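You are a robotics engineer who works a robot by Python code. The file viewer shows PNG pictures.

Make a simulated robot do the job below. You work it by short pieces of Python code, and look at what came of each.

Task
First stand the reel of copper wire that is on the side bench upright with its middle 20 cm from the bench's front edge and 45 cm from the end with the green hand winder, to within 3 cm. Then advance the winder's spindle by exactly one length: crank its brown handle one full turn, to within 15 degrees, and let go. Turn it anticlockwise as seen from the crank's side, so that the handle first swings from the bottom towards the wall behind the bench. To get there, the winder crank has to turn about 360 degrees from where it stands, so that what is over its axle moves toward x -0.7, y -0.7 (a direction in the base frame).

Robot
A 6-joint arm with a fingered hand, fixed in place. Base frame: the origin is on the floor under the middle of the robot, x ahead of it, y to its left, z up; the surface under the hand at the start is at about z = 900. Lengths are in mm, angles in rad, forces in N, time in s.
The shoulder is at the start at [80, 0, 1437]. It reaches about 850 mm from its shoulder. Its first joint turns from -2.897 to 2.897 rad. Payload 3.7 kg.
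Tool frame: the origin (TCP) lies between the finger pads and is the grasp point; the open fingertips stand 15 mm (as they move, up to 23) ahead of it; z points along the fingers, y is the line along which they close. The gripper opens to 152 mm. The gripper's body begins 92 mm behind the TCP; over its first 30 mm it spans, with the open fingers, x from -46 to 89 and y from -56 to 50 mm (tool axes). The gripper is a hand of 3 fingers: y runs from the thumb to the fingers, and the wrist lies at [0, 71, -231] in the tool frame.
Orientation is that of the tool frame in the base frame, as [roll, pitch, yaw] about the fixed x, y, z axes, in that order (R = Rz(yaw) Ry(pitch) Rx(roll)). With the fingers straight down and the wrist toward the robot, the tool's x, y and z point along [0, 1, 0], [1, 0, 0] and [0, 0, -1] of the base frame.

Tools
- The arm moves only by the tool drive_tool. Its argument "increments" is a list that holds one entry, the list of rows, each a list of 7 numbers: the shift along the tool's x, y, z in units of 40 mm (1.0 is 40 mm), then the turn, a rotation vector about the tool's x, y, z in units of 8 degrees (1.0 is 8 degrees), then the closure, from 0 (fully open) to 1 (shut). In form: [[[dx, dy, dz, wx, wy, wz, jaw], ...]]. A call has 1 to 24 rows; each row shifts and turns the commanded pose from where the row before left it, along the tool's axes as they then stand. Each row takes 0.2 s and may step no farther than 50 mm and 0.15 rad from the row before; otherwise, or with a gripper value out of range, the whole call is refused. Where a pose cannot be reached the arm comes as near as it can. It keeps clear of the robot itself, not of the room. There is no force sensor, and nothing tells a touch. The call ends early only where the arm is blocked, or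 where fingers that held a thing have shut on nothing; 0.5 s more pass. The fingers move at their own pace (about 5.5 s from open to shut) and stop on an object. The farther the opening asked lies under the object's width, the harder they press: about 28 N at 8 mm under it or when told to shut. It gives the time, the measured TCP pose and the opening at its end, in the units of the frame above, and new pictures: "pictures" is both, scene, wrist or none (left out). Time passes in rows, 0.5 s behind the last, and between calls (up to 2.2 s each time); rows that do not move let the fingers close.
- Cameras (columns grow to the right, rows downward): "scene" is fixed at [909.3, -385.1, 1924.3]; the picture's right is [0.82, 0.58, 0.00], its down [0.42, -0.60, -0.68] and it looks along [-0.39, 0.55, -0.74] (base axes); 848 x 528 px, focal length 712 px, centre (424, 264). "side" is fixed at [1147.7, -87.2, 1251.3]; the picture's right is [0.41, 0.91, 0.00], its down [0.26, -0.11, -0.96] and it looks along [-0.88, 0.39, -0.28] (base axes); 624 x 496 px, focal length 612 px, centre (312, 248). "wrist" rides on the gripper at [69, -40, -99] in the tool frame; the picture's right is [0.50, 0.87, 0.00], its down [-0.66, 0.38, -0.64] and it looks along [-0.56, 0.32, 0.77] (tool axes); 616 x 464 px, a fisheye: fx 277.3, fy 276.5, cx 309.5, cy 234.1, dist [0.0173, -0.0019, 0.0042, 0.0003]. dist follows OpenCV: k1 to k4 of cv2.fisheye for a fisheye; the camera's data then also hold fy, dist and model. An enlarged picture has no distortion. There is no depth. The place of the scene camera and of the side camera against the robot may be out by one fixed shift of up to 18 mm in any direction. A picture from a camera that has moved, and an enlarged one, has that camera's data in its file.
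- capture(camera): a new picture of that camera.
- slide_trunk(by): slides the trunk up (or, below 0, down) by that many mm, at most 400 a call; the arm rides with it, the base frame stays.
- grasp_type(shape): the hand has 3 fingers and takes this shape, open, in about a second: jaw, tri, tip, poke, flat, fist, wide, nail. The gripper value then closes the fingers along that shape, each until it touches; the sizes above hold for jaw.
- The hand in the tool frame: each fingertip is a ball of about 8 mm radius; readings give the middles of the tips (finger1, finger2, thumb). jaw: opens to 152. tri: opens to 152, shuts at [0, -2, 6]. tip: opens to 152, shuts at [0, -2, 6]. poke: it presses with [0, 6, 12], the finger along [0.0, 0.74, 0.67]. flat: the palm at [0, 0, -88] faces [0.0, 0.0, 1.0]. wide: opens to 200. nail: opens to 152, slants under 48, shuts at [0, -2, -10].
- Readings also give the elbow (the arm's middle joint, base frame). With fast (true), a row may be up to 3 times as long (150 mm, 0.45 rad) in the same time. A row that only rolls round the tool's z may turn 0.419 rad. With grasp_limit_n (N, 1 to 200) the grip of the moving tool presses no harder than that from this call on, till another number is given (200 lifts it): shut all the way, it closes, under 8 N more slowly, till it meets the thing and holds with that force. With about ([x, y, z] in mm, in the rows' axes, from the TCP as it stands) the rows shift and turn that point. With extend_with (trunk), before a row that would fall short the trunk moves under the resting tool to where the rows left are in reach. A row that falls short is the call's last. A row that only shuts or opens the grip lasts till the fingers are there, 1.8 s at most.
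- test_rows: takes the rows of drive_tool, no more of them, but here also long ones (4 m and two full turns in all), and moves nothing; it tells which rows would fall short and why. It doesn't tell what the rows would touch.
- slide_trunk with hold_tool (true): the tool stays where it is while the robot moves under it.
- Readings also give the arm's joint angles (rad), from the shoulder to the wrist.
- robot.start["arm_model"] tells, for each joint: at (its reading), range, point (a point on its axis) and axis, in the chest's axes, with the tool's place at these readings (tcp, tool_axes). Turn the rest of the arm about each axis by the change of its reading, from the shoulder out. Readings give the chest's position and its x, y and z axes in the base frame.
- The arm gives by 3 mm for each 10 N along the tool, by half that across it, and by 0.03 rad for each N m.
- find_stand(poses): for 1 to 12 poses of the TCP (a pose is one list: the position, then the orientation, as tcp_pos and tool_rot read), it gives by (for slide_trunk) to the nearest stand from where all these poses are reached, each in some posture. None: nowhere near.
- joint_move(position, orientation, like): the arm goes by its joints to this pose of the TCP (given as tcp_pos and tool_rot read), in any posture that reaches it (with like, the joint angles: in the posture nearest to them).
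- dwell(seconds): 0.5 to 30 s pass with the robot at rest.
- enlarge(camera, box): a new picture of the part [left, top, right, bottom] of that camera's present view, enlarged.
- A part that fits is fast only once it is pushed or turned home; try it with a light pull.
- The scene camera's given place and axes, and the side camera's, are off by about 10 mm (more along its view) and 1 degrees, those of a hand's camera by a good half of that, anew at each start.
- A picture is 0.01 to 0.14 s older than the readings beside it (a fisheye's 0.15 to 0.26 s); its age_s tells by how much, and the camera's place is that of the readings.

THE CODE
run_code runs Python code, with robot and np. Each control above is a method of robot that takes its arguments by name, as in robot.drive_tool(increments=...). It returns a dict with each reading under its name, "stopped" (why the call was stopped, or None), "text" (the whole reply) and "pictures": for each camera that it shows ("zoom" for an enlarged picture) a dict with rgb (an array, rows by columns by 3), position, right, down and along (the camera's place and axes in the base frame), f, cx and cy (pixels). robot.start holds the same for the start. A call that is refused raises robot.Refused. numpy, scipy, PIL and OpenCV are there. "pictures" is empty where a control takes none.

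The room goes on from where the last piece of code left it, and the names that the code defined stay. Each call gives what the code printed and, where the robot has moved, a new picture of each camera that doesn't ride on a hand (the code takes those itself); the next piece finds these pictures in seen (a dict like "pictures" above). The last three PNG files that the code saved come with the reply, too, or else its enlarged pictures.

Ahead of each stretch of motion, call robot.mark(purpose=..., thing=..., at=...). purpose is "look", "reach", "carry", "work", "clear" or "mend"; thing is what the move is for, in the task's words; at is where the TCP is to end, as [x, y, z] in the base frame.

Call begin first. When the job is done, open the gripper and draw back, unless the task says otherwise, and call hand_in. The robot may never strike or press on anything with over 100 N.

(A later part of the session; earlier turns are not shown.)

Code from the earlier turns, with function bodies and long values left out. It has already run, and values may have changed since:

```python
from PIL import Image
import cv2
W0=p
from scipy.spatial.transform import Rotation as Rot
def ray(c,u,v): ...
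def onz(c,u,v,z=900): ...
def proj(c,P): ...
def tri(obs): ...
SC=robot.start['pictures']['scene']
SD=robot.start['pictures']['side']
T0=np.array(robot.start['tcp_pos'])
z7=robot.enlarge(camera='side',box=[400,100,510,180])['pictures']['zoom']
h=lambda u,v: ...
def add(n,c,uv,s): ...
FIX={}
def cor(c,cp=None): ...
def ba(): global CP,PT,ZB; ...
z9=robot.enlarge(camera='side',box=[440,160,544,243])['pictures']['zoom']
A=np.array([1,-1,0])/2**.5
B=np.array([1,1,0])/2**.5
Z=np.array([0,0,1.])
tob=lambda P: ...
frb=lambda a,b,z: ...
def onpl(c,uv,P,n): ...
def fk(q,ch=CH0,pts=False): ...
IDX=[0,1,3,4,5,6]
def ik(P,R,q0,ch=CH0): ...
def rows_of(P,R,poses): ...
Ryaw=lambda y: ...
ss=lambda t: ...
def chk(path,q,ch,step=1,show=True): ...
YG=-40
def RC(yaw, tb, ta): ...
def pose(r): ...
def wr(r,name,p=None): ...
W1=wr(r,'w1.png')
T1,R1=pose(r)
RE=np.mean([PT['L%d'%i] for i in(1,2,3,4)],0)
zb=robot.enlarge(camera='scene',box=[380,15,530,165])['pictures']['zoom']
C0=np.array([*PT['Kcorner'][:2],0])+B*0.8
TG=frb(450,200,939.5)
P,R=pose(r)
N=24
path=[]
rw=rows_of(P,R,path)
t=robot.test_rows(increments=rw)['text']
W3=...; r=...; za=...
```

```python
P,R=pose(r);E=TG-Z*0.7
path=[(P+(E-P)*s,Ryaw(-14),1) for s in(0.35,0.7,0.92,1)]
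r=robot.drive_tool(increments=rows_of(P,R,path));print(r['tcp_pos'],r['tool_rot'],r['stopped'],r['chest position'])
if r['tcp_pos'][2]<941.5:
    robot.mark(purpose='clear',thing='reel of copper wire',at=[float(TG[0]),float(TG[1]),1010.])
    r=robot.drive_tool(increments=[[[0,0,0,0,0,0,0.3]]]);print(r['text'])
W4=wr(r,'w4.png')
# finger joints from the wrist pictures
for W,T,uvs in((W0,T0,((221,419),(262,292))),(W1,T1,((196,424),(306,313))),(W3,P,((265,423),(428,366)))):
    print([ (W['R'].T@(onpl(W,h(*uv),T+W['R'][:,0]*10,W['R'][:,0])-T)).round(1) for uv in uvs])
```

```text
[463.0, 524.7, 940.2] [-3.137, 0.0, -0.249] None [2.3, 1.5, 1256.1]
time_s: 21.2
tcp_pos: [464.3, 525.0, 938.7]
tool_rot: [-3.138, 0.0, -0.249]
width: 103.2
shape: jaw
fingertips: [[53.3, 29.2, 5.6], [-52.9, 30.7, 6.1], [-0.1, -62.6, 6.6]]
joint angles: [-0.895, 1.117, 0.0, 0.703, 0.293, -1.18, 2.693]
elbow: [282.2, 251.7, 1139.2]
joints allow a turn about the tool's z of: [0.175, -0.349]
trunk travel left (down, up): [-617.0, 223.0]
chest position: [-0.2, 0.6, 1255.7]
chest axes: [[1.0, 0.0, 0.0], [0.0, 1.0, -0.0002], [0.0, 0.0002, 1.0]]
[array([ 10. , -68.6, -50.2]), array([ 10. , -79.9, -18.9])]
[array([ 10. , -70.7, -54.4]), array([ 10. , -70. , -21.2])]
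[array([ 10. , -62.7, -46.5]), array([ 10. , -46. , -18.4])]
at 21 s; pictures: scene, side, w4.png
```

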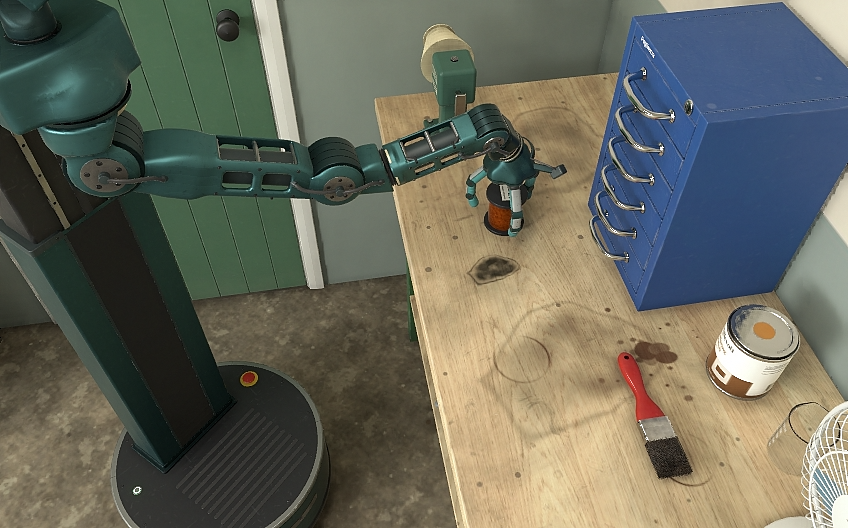

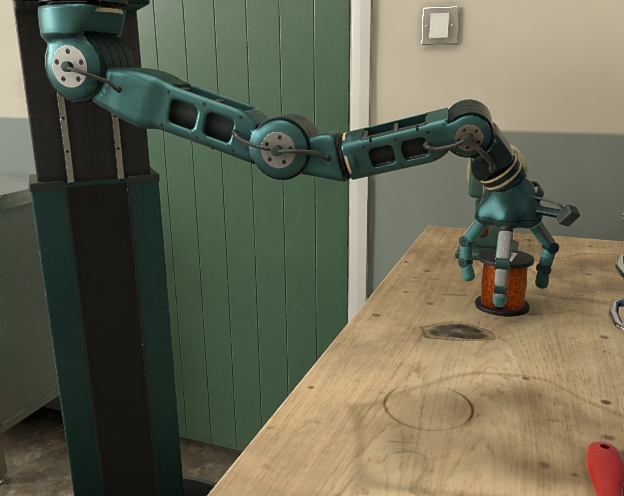

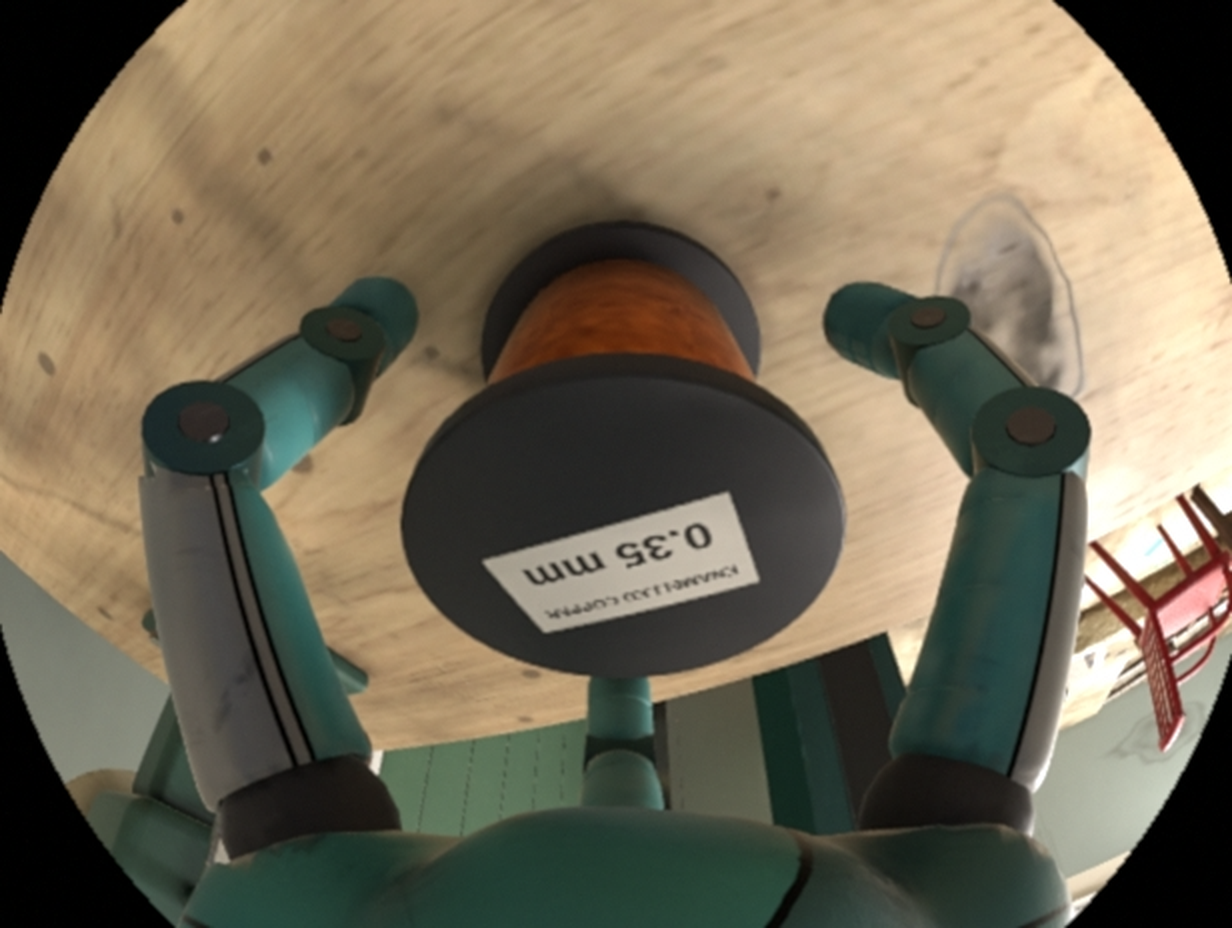

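```python
AX=tob(PT['Axle']);HT=tob(PT['Htip']);print(AX,HT)
print('head',[tob(onpl(z9,h(*uv),frb(222,0,0),A)) for uv in((346,400),(873,420),(650,468))],tob(onpl(z7,(500,320),frb(222,0,0),A)),tob(onpl(zb,(435,200),frb(222,0,0),A)),tob(onpl(zb,(400,319),frb(222,0,0),A)))
FD=[np.array([np.cos(a),np.sin(a),0]) for a in np.radians([30,150,-90])]
def hand_spheres(g):
    rr=8+76*(1-g);S=[]
    j3=np.interp(rr,[8,25,38,69,84],[18,34,46,72,82]);j2=np.interp(rr,[8,25,38,69,84],[46,57,63,72,72]);zj=np.interp(rr,[8,38,69],[-42,-47,-53])
    for k,d in enumerate(FD):
        pts=[d*rr+[0,0,5],d*j3+[0,0,-18],d*j2+[0,0,zj],d*36+[0,0,-98]];rad=[9,11,13,13]
        for i in range(3):
            for t in np.linspace(0,1,7): S.append([*(pts[i]*(1-t)+pts[i+1]*t),rad[i]*(1-t)+rad[i+1]*t,k])
    S+=[[0,0,-130,55,3],[75,-43,-108,25,3],[0,35,-185,50,3],[0,71,-231,65,3]]
    return np.array(S)
def sdbox(q,c,hs):
    d=np.abs(q-c)-hs;return np.linalg.norm(np.maximum(d,0),axis=1)+np.minimum(d.max(1),0)
def clear(P,R,g,th=0,RR=71):
    S=hand_spheres(g);X=S[:,:3]@R.T+P-C0;q=np.c_[X@A,X@B,X[:,2]];o={}
    u=np.array([np.sin(th),-np.cos(th)]);v=np.array([np.cos(th),np.sin(th)]);w=q[:,1:]-AX[1:]
    o['plate']=(sdbox(np.c_[q[:,0],w@u,w@v],[241,RR/2,0],[4,RR/2+13,11])-S[:,3]).min()
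    o['head']=(sdbox(q,[180,150,1050],[45,42,48])-S[:,3]).min()
    o['reel']=(sdbox(np.c_[np.hypot(q[:,0]-450,q[:,1]-200),q[:,2]],[0,940],[40,40])-S[:,3]).min()
    aa=np.linspace(245,318,74);pr=np.interp(aa,[245,256,286,313,318],[6,9,12,11,5]);rho=np.linalg.norm(w-RR*u,axis=1)
    dh=np.hypot(q[:,:1]-aa,np.maximum(rho[:,None]-pr,0)).min(1)-S[:,3]
    for k in range(3):o['h%d'%k]=dh[S[:,4]==k].min()
    return {k:round(float(x),1) for k,x in o.items()}
RK=RC(15,25,32)
def grip_tcp(Hc,e=4.5,d=3): return Hc-RK@(FD[1]*e+[0,0,d])
HC=frb(287,HT[1],HT[2]+.5);GK=grip_tcp(HC);print(GK,tob(GK))
for g in(.6,.7,.75,.78,.8):print(g,clear(GK,RK,g))
for d in(60,45,30,20,10):print(d,clear(GK-RK[:,2]*d,RK,.6))
for th in np.radians(np.arange(0,360,45)):print(clear(GK+71*(np.sin(th)*B+(1-np.cos(th))*Z),RK,.78,th))
P,R=pose(r);PRE=GK-RK[:,2]*50
from scipy.spatial.transform import Slerp
sl=Slerp([0,1],Rot.from_matrix([Ryaw(-14),RK]))
def bez(c,t):
    c=[np.array(x,float) for x in c]
    while len(c)>1:c=[a*(1-t)+b*t for a,b in zip(c,c[1:])]
    return c[0]
U=P+Z*58
path=[(P+Z*z,Ryaw(-14),.3) for z in(6,20,39,58)]
N=14
for t in np.arange(1,N+1)/N:
    s=np.sin(t*np.pi/2)*.7+.3*ss(t)
    path.append((bez([U,U+Z*62,PRE-RK[:,2]*55,PRE],s),sl(ss(t)).as_matrix(),.3+.3*ss(np.clip((t-.12)/.8,0,1))))
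ch=np.array(r['chest position']);o=chk(path,r['joint angles'],ch,show=False)
for (p,rr,g),(q,e) in zip(path,o):print(tob(p),q[IDX].round(2),round(e,1),clear(p,rr,g))
rw=rows_of(P,R,path);print(np.abs(np.array(rw[0])).max(0))
circ=[(GK+71*(np.sin(th)*B+(1-np.cos(th))*Z),RK,1) for th in np.radians(np.arange(0,361,30))]
print(robot.test_rows(increments=rw)['text'])
print(robot.test_rows(increments=rows_of(P,R,path[1::2]+circ))['text'])
_=chk(circ,o[-1][0],ch)
```

```text
[ 245.   150.2 1049.5] [318.2 150.3 978. ]
head [array([ 222. ,  113. , 1024.7]), array([ 222. ,  190.7, 1026.6]), array([ 222. ,  158.9, 1017.1])] [ 222.   142.4 1100.9] [ 222.   147.8 1102.4] [ 222.   129.7 1023.4]
[314.886 606.192 982.708] [288.6 153.3 982.7]
0.6 {'plate': 4.3, 'head': 23.7, 'reel': 46.0, 'h0': 9.5, 'h1': 12.9, 'h2': 10.3}
0.7 {'plate': 9.4, 'head': 29.5, 'reel': 49.0, 'h0': 3.4, 'h1': 5.3, 'h2': 4.7}
0.75 {'plate': 12.0, 'head': 32.0, 'reel': 50.6, 'h0': 0.5, 'h1': 1.5, 'h2': 1.9}
0.78 {'plate': 12.6, 'head': 32.6, 'reel': 51.6, 'h0': -1.0, 'h1': -0.8, 'h2': 0.3}
0.8 {'plate': 13.2, 'head': 33.2, 'reel': 52.5, 'h0': -2.0, 'h1': -2.3, 'h2': -0.8}
60 {'plate': 35.5, 'head': 55.5, 'reel': 65.0, 'h0': 34.6, 'h1': 39.9, 'h2': 50.0}
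45 {'plate': 27.6, 'head': 47.6, 'reel': 57.8, 'h0': 22.6, 'h1': 29.6, 'h2': 38.3}
30 {'plate': 19.6, 'head': 39.6, 'reel': 51.2, 'h0': 12.8, 'h1': 20.9, 'h2': 27.7}
20 {'plate': 14.3, 'head': 34.3, 'reel': 48.1, 'h0': 8.5, 'h1': 16.5, 'h2': 21.2}
10 {'plate': 9.0, 'head': 29.0, 'reel': 46.3, 'h0': 7.5, 'h1': 13.7, 'h2': 15.2}
{'plate': 12.6, 'head': 32.6, 'reel': 51.6, 'h0': -1.0, 'h1': -0.8, 'h2': 0.3}
{'plate': 15.2, 'head': 33.7, 'reel': 62.0, 'h0': -1.0, 'h1': -0.8, 'h2': 0.3}
{'plate': 14.3, 'head': 45.9, 'reel': 103.9, 'h0': -1.0, 'h1': -0.8, 'h2': 0.3}
{'plate': 14.6, 'head': 41.3, 'reel': 144.9, 'h0': -1.0, 'h1': -0.8, 'h2': 0.3}
{'plate': 14.0, 'head': 48.5, 'reel': 164.3, 'h0': -1.0, 'h1': -0.8, 'h2': 0.3}
{'plate': 15.2, 'head': 37.3, 'reel': 155.3, 'h0': -1.0, 'h1': -0.8, 'h2': 0.3}
{'plate': 14.3, 'head': 37.2, 'reel': 123.4, 'h0': -1.0, 'h1': -0.8, 'h2': 0.3}
{'plate': 13.8, 'head': 33.0, 'reel': 81.6, 'h0': -1.0, 'h1': -0.8, 'h2': 0.3}
[451.7 201.5 944.7] [-0.89  1.13  0.7   0.29 -1.19  2.69] 0.0 {'plate': 155.9, 'head': 171.9, 'reel': 10.1, 'h0': 173.6, 'h1': 88.0, 'h2': 130.9}
[451.7 201.5 958.7] [-0.89  1.14  0.72  0.29 -1.23  2.7 ] 0.0 {'plate': 157.2, 'head': 171.9, 'reel': 10.1, 'h0': 178.5, 'h1': 89.6, 'h2': 131.4}
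[451.7 201.5 977.7] [-0.89  1.17  0.75  0.29 -1.27  2.71] 0.0 {'plate': 159.8, 'head': 172.1, 'reel': 10.1, 'h0': 186.6, 'h1': 91.8, 'h2': 132.2}
[451.7 201.5 996.7] [-0.89  1.19  0.76  0.28 -1.31  2.73] 0.0 {'plate': 159.8, 'head': 173.7, 'reel': 13.4, 'h0': 191.9, 'h1': 94.9, 'h2': 133.3}
[ 449.6  199.9 1010.9] [-0.89  1.19  0.81  0.29 -1.35  2.73] 0.0 {'plate': 158.6, 'head': 174.5, 'reel': 23.9, 'h0': 190.9, 'h1': 95.8, 'h2': 132.0}
[ 443.   194.9 1023.7] [-0.9   1.17  0.91  0.31 -1.41  2.74] 0.0 {'plate': 155.1, 'head': 173.1, 'reel': 30.8, 'h0': 185.4, 'h1': 94.3, 'h2': 125.9}
[ 432.3  186.9 1034.3] [-0.9   1.13  1.04  0.35 -1.46  2.74] 0.0 {'plate': 149.5, 'head': 163.9, 'reel': 37.5, 'h0': 174.7, 'h1': 91.1, 'h2': 115.6}
[ 418.   176.7 1042.1] [-0.91  1.08  1.17  0.4  -1.49  2.74] 0.0 {'plate': 139.2, 'head': 146.4, 'reel': 43.6, 'h0': 159.4, 'h1': 86.7, 'h2': 102.7}
[ 401.6  165.7 1046.9] [-0.92  1.02  1.29  0.45 -1.51  2.73] 0.0 {'plate': 118.2, 'head': 128.0, 'reel': 47.0, 'h0': 140.8, 'h1': 81.2, 'h2': 89.3}
[ 384.2  155.  1048.7] [-0.93  0.96  1.4   0.51 -1.5   2.71] 0.0 {'plate': 97.2, 'head': 110.8, 'reel': 47.6, 'h0': 120.4, 'h1': 74.7, 'h2': 77.5}
[ 367.4  145.7 1047.9] [-0.94  0.91  1.48  0.58 -1.48  2.68] 0.0 {'plate': 78.0, 'head': 95.4, 'reel': 47.2, 'h0': 100.0, 'h1': 68.3, 'h2': 68.8}
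[ 352.3  138.8 1044.9] [-0.94  0.85  1.54  0.66 -1.43  2.63] 0.0 {'plate': 62.4, 'head': 82.1, 'reel': 50.6, 'h0': 80.9, 'h1': 62.0, 'h2': 63.2}
[ 339.6  134.5 1040.4] [-0.94  0.81  1.57  0.74 -1.38  2.56] 0.0 {'plate': 50.8, 'head': 70.8, 'reel': 56.5, 'h0': 64.2, 'h1': 55.5, 'h2': 58.7}
[ 329.8  132.6 1035.1] [-0.94  0.77  1.57  0.82 -1.33  2.48] 0.0 {'plate': 42.4, 'head': 62.4, 'reel': 62.4, 'h0': 50.3, 'h1': 49.0, 'h2': 53.9}
[ 322.9  132.7 1029.8] [-0.93  0.75  1.56  0.9  -1.29  2.4 ] 0.0 {'plate': 36.7, 'head': 56.7, 'reel': 65.0, 'h0': 39.4, 'h1': 42.7, 'h2': 49.2}
[ 318.3  133.7 1025.3] [-0.92  0.73  1.54  0.97 -1.26  2.32] 0.0 {'plate': 33.1, 'head': 53.1, 'reel': 63.2, 'h0': 31.9, 'h1': 37.4, 'h2': 45.2}
[ 315.9  134.9 1022.2] [-0.92  0.72  1.52  1.02 -1.25  2.27] 0.0 {'plate': 31.0, 'head': 51.0, 'reel': 61.1, 'h0': 27.7, 'h1': 34.0, 'h2': 42.8}
[ 315.1  135.4 1021.1] [-0.91  0.72  1.51  1.04 -1.24  2.25] 0.0 {'plate': 30.2, 'head': 50.2, 'reel': 60.2, 'h0': 26.4, 'h1': 32.8, 'h2': 42.0}
[0.503 0.133 0.475 0.534 0.064 0.463 0.6  ]
every row is in reach
fingertips at the last pose, as now bent (base frame): [[379.0, 576.0, 1004.0], [280.0, 540.0, 991.0], [298.0, 623.0, 1056.0]]
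every row is in reach
fingertips at the last pose, as now bent (base frame): [[372.0, 608.0, 966.0], [274.0, 571.0, 952.0], [292.0, 655.0, 1017.0]]
[288.6 153.3 982.7] [-0.96  0.73  1.33  1.06 -1.12  2.11] 0.0 wrist [ 462.7   52.4 1115.6] elbow [ 506.2 -191.7 1024.7]
[288.6 188.8 992.2] [-0.95  0.86  1.1   1.11 -1.09  2.01] 0.0 wrist [ 462.7   87.9 1125.1] elbow [ 504.6 -164.3 1058.8]
[ 288.6  214.8 1018.2] [-0.94  0.99  0.93  1.14 -1.07  1.96] 0.0 wrist [ 462.7  113.9 1151.1] elbow [ 503.2 -141.3 1096.4]
[ 288.6  224.3 1053.7] [-0.94  1.07  0.89  1.12 -1.09  2.  ] 0.0 wrist [ 462.7  123.4 1186.6] elbow [ 502.1 -129.5 1121.4]
[ 288.6  214.8 1089.2] [-0.94  1.08  1.01  1.06 -1.15  2.13] 0.0 wrist [ 462.7  113.9 1222.1] elbow [ 501.1 -128.4 1124.3]
[ 288.6  188.8 1115.2] [-0.95  1.03  1.22  1.   -1.23  2.28] 0.0 wrist [ 462.7   87.9 1248.1] elbow [ 499.7 -134.7 1110.8]
[ 288.6  153.3 1124.7] [-0.96  0.96  1.44  0.95 -1.31  2.42] 0.0 wrist [ 462.7   52.4 1257.6] elbow [ 498.2 -146.8 1087.9]
[ 288.6  117.8 1115.2] [-0.98  0.86  1.64  0.92 -1.36  2.5 ] 0.0 wrist [ 462.7   16.9 1248.1] elbow [ 497.6 -164.9 1059.7]
[ 288.6   91.8 1089.2] [-0.99  0.75  1.76  0.91 -1.36  2.52] 0.0 wrist [ 462.7   -9.1 1222.1] elbow [ 499.  -187.6 1030.9]
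[ 288.6   82.3 1053.7] [-0.99  0.66  1.78  0.92 -1.32  2.47] 0.0 wrist [ 462.7  -18.6 1186.6] elbow [ 502.4 -209.1 1008. ]
[ 288.6   91.8 1018.2] [-0.99  0.62  1.71  0.95 -1.25  2.36] 0.0 wrist [ 462.7   -9.1 1151.1] elbow [ 505.6 -219.8  997.8]
[288.6 117.8 992.2] [-0.98  0.64  1.54  1.   -1.18  2.23] 0.0 wrist [ 462.7   16.9 1125.1] elbow [ 506.9 -213.3 1003.3]
[288.6 153.3 982.7] [-0.96  0.73  1.33  1.06 -1.12  2.11] 0.0 wrist [ 462.7   52.4 1115.6] elbow [ 506.2 -191.7 1024.7]
at 21 s; pictures: scene, side
```

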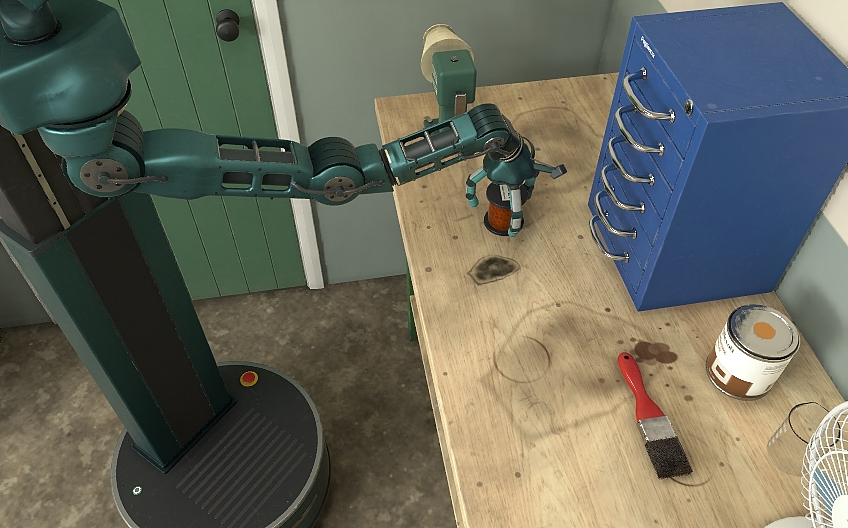

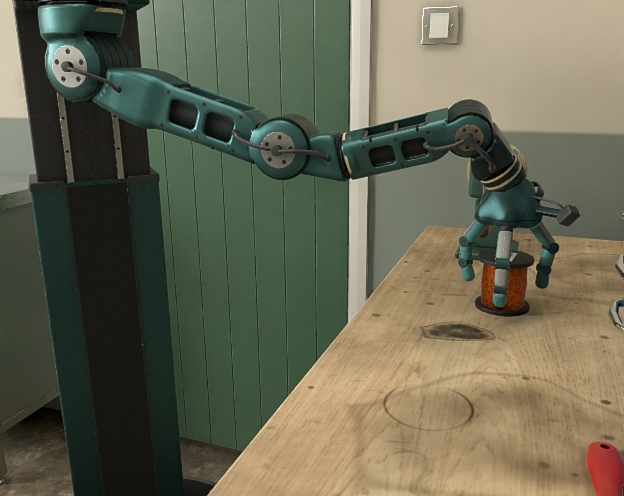

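```python
robot.mark(purpose='reach',thing="winder's brown handle",at=[float(v) for v in GK])
r=robot.drive_tool(increments=rw);print(r['text']);print(PRE,Rot.from_matrix(RK).as_euler('xyz'))
W5=wr(r,'w5.png')
for n in('Htip','Axle','B1','B2','K1','K2','K3','K4','K7','Kcorner'):print(n,2*proj(cor(W5),PT[n])+.5)
za=robot.enlarge(camera='side',box=[410,160,610,320])['pictures']['zoom'];za['id']='side'
Image.fromarray(za['rgb']).resize((1248,992),Image.LANCZOS).save('za.png')
zc=robot.enlarge(camera='scene',box=[400,90,600,245])['pictures']['zoom'];zc['id']='scene'
Image.fromarray(zc['rgb']).save('zc.png')
```

```text
time_s: 25.1
tcp_pos: [320.5, 574.6, 1020.4]
tool_rot: [-2.455, -0.126, 0.339]
width: 61.7
shape: jaw
fingertips: [[33.4, 19.2, 5.9], [-32.4, 18.7, 6.5], [0.0, -39.3, 6.1]]
joint angles: [-0.915, 0.717, 0.0, 1.506, 1.037, -1.237, 2.246]
elbow: [230.7, 199.6, 1019.9]
joints allow a turn about the tool's z of: [0.524, -1.396]
trunk travel left (down, up): [-617.0, 223.0]
chest position: [-0.2, 0.6, 1255.7]
chest axes: [[1.0, 0.0, 0.0], [0.0, 1.0, -0.0002], [0.0, 0.0002, 1.0]]
[ 320.95   574.785 1021.137] [-2.457 -0.126  0.344]
Htip [718.544 383.966]
Axle [354.874 318.027]
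B1 [545.1  405.05]
B2 [583.59  234.572]
K1 [630.61  614.121]
K2 [725.619 566.798]
K3 [800.179 627.284]
K4 [946.696 684.88 ]
K7 [844.251 218.694]
Kcorner [317.832 456.514]
at 25 s; pictures: scene, side, w5.png, za.png, zc.png
```

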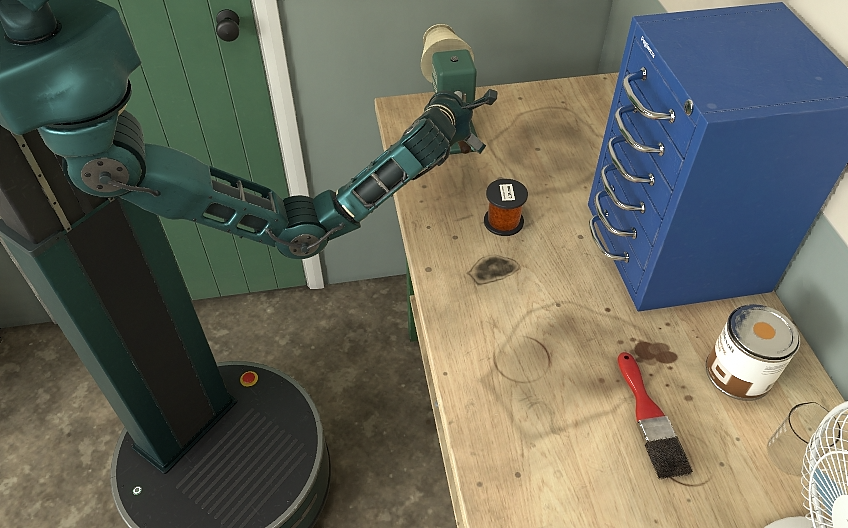

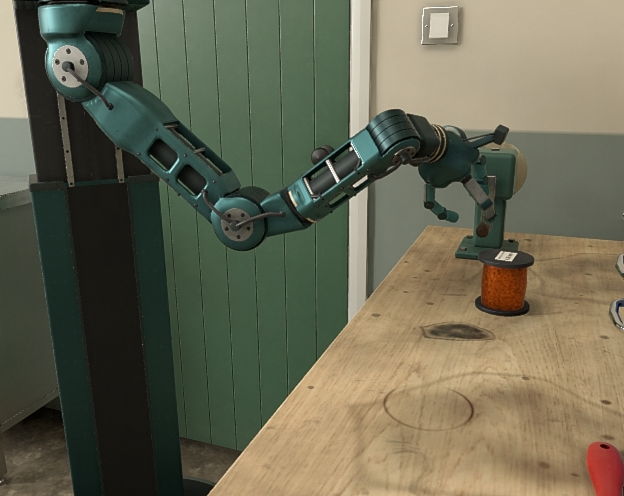

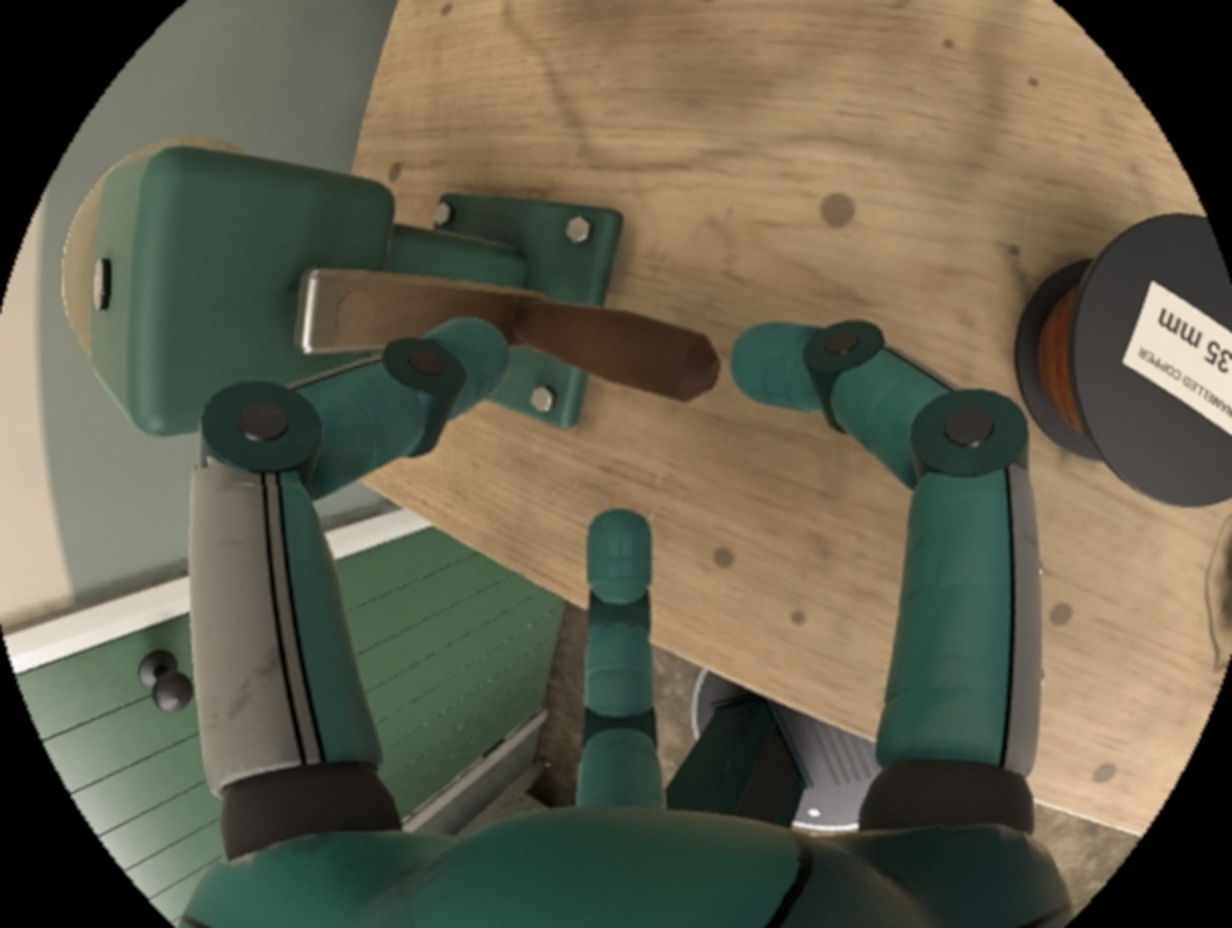

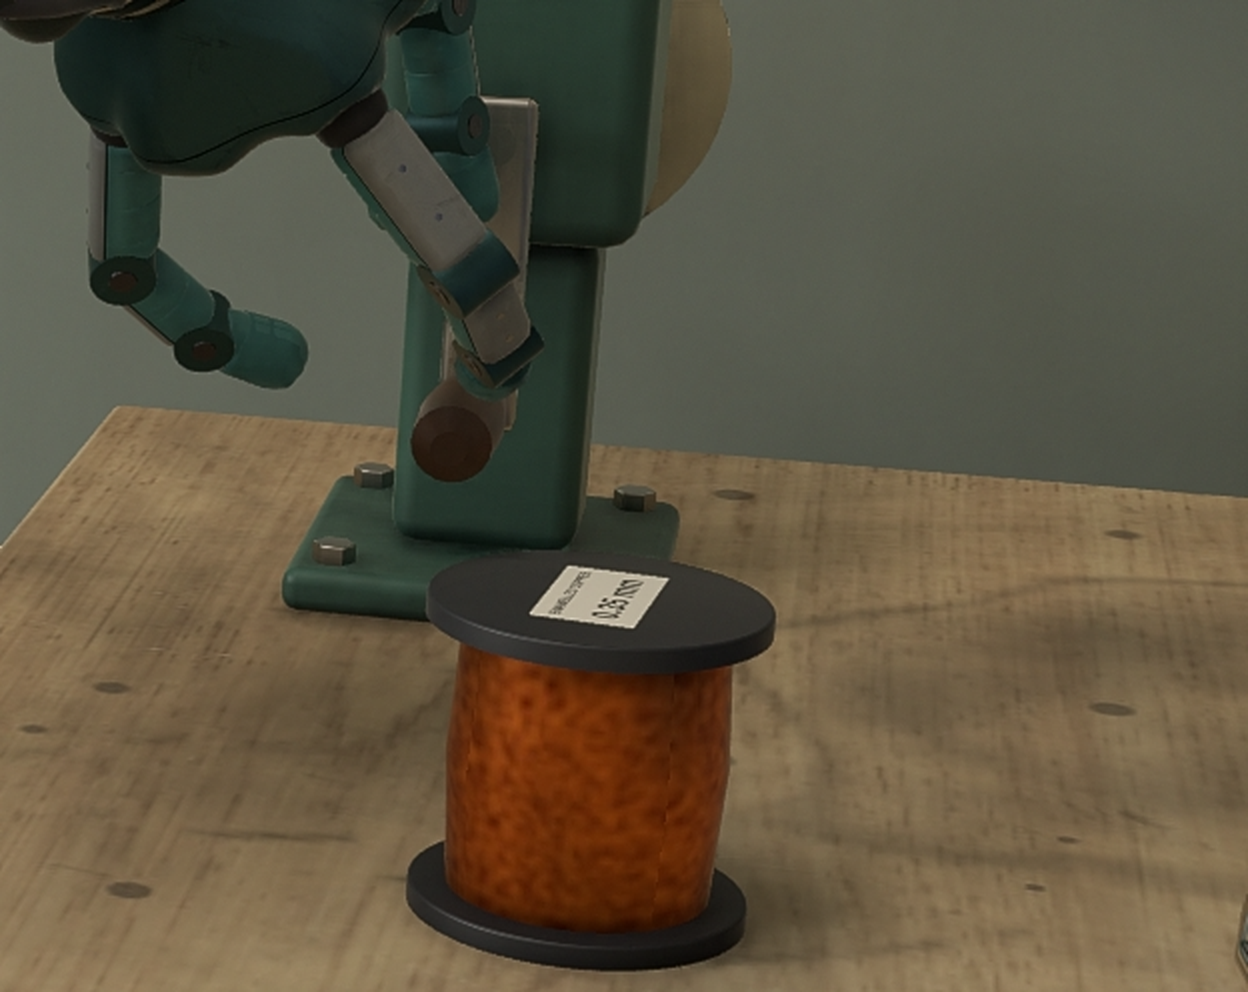

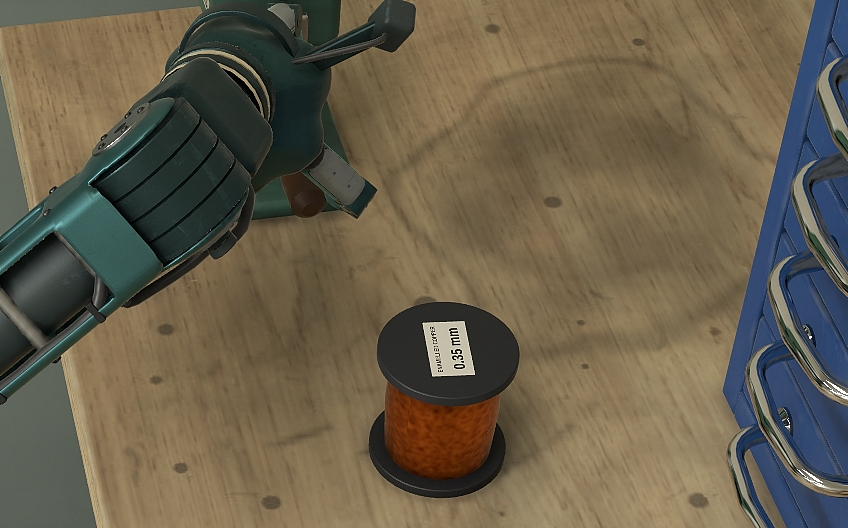

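```python
for n,uv in (('B1',(541,399)),('B2',(577,230)),('K2',(723,557)),('K3',(798,617)),('K7',(837,210)),('K5',(1061,614)),('K6',(1104,773)),('K12',(446,9))): add(n,W5,h(*uv),.6)
add('Htip',W5,h(707,373),1);add('Axle',W5,h(355,312),1.2)
add('K8',W4,h(46,363),1)
T5,R5=pose(r)
for i,uv in enumerate(((768,364),(619,538),(472,356))):
    n='H%d'%i;FIX[n]=T5+R5@r['fingertips'][i];print(2*proj(cor(W5),FIX[n]),uv);add(n,W5,h(*uv),2.5)
print(2*proj(cor(za),FIX['H1']));add('H1',za,h(276,356),2)
ba()
for n in('Htip','Axle','Kcorner'):print(n,tob(PT[n]))
print('reel',tob(tri([(cor(za),*h(600,596)),(cor(zc),449,348)])[0]))
ze=robot.enlarge(camera='wrist',box=[140,100,380,240])['pictures']['zoom'];ze['id']='wrist';ze['R']=R5
im=cv2.resize(ze['rgb'],None,fx=2,fy=2,interpolation=cv2.INTER_CUBIC);im=(255*(im/255)**.7).astype(np.uint8)
def ring(im,c,P,rad,k=2):
    for t in np.linspace(0,2*np.pi,24):
        u=k*proj(cor(c),P+rad*(B*np.cos(t)+Z*np.sin(t)))+(k-1)/2;cv2.circle(im,(int(round(u[0])),int(round(u[1]))),1,(255,255,0),-1)
ring(im,ze,PT['Axle'],6);ring(im,ze,PT['Htip'],5);ring(im,ze,PT['Htip']-A*5,11);ring(im,ze,PT['Htip']-A*32,12);ring(im,ze,PT['Htip']-A*73,6)
Image.fromarray(im).save('ze.png')
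```

```text
[778.427 367.912] (768, 364)
[625.622 536.548] (619, 538)
[480.026 361.511] (472, 356)
[283.739 353.366]
cost 47.84361498729679 137 ZB 900.5665579559924 0.6386284068901401
{'scene': (array([ -3.804,  -8.788, -11.036]), array([-0.702, -0.908, -0.256])), 'side': (array([-4.08 , -1.873,  1.948]), array([-0.356, -0.075,  0.017])), 'wrist': (array([-1.633, -1.707, -4.856]), array([-0.519,  0.281, -0.704]))}
res F0 side [-2.078  0.597]
res F0 wrist [-2.76  -0.046]
res F1 wrist [-0.636 -1.873]
res K11 wrist [-0.805  1.79 ]
res Kst wrist [1.799 0.836]
res G0 side [ 2.295 -0.767]
res H2 wrist [1.761 0.968]
Axle [ 282.8  636.8 1050.3] [1.3 1.2 0.8]
B1 [236.5 625.5 919.9] [0.5 0.6 0.9]
B2 [294.  684.5 919.6] [0.9 1.1 1.3]
Ctop [ 280.7  638.8 1063.8] [1.8 2.  1.3]
Htip [333.5 586.3 978. ] [0.7 0.6 0.7]
K1 [214.7 512.8 900.5] [0.7 0.6 0.7]
K10 [654.2 399.8 900.6] [0.8 0.9 0.7]
K11 [732.3 441.  900.6] [0.9 1.1 0.7]
K12 [284.2 906.4 900.6] [1.  1.5 0.7]
K2 [275.6 519.1 900.5] [0.5 0.5 0.7]
K3 [296.9 478.8 900.4] [0.5 0.5 0.7]
K4 [351.4 426.2 900.6] [0.7 0.7 0.7]
K5 [410.2 433.6 900.5] [0.5 0.5 0.7]
K6 [414.8 335.  900.4] [0.5 0.6 0.7]
K7 [395.2 631.  900.7] [0.5 0.6 0.7]
K8 [411.5 763.4 900.7] [0.7 0.9 0.7]
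K9 [609.7 576.6 900.6] [0.9 1.3 0.7]
Kcorner [  2.6 705.1 900.6] [1.8 1.7 0.7]
Kst [479.2 368.8 900.7] [0.8 0.7 0.7]
L1 [694.6  72.1 979.4] [0.6 0.5 1. ]
L2 [684.4 115.6 978.8] [0.6 0.5 1. ]
L3 [708.3 120.7 979.3] [0.6 0.5 1. ]
L4 [718.   77.2 979.2] [0.6 0.5 1. ]
Htip [315.8 152.4 978. ]
Axle [ 244.2  152.3 1050.3]
Kcorner [ -2.2   2.4 900.6]
reel [451.2 202.5 980.5]
at 25 s; pictures: ze.png
```

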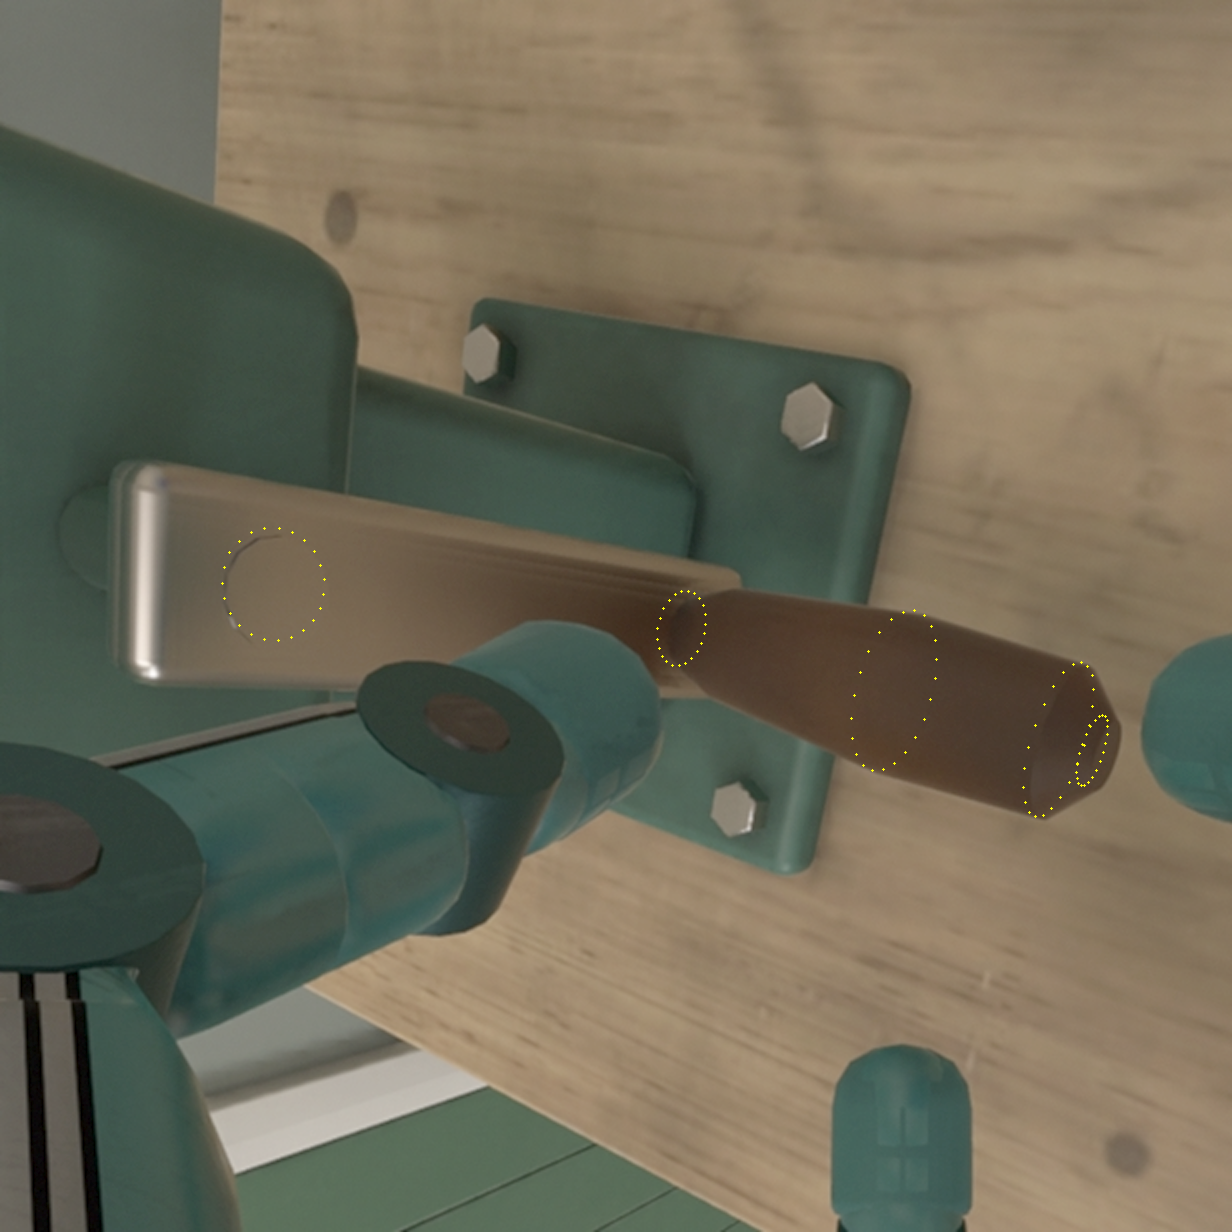

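```python
AX=np.array([244.2,152.0,1050.1]);RR=72
HC=frb(286.3,152.0,978.1);GK=grip_tcp(HC,4.5,2.5)
P,R=pose(r);N=7
path=[(P+(GK-P)*ss(t),RK,.6+.05*t) for t in np.arange(1,N+1)/N]
for p,rr,g in path:print(clear(p,rr,g,0,RR))
robot.mark(purpose='reach',thing="winder's brown handle",at=[float(v) for v in GK])
r=robot.drive_tool(increments=rows_of(P,R,path));print(r['tcp_pos'],GK,r['tool_rot'],r['width'],r['stopped'])
W6=wr(r,'w6.png')
if r['stopped'] is None and np.linalg.norm(r['tcp_pos']-GK)<3:
    r=robot.drive_tool(increments=[[[0,0,0,0,0,0,1]]*3]);print(r['text'])
    W7=wr(r,'w7.png')
za=robot.enlarge(camera='side',box=[420,160,560,272])['pictures']['zoom'];za['id']='side'
Image.fromarray(za['rgb']).resize((1248,992),Image.LANCZOS).save('za.png')
```

```text
{'plate': 28.9, 'head': 48.9, 'reel': 58.6, 'h0': 23.0, 'h1': 32.4, 'h2': 39.3}
{'plate': 25.4, 'head': 45.4, 'reel': 55.2, 'h0': 17.3, 'h1': 27.3, 'h2': 33.7}
{'plate': 20.5, 'head': 40.5, 'reel': 51.3, 'h0': 10.5, 'h1': 20.9, 'h2': 26.4}
{'plate': 15.1, 'head': 35.1, 'reel': 48.4, 'h0': 5.3, 'h1': 15.2, 'h2': 18.9}
{'plate': 10.2, 'head': 30.2, 'reel': 47.1, 'h0': 4.5, 'h1': 11.4, 'h2': 12.8}
{'plate': 6.8, 'head': 26.7, 'reel': 47.2, 'h0': 5.9, 'h1': 9.8, 'h2': 8.9}
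{'plate': 5.9, 'head': 25.6, 'reel': 47.6, 'h0': 6.2, 'h1': 9.2, 'h2': 7.3}
[315.1, 610.1, 981.9] [315.533 608.203 981.923] [-2.462, -0.127, 0.352] 52.4 None
time_s: 29.1
tcp_pos: [314.5, 610.0, 981.2]
tool_rot: [-2.459, -0.121, 0.35]
width: 23.3
shape: jaw
fingertips: [[10.9, 6.8, 3.8], [-18.9, 10.4, 5.8], [-0.1, -16.7, 3.6]]
joint angles: [-0.965, 0.742, 0.0, 1.297, 1.072, -1.117, 2.093]
elbow: [223.0, 209.4, 1030.1]
joints allow a turn about the tool's z of: [0.698, -5.411]
trunk travel left (down, up): [-617.0, 223.0]
chest position: [-0.2, 1.7, 1256.1]
chest axes: [[1.0, 0.0001, -0.0003], [-0.0001, 1.0, -0.001], [0.0003, 0.001, 1.0]]
at 29 s; pictures: scene, side, w6.png, w7.png, za.png
```

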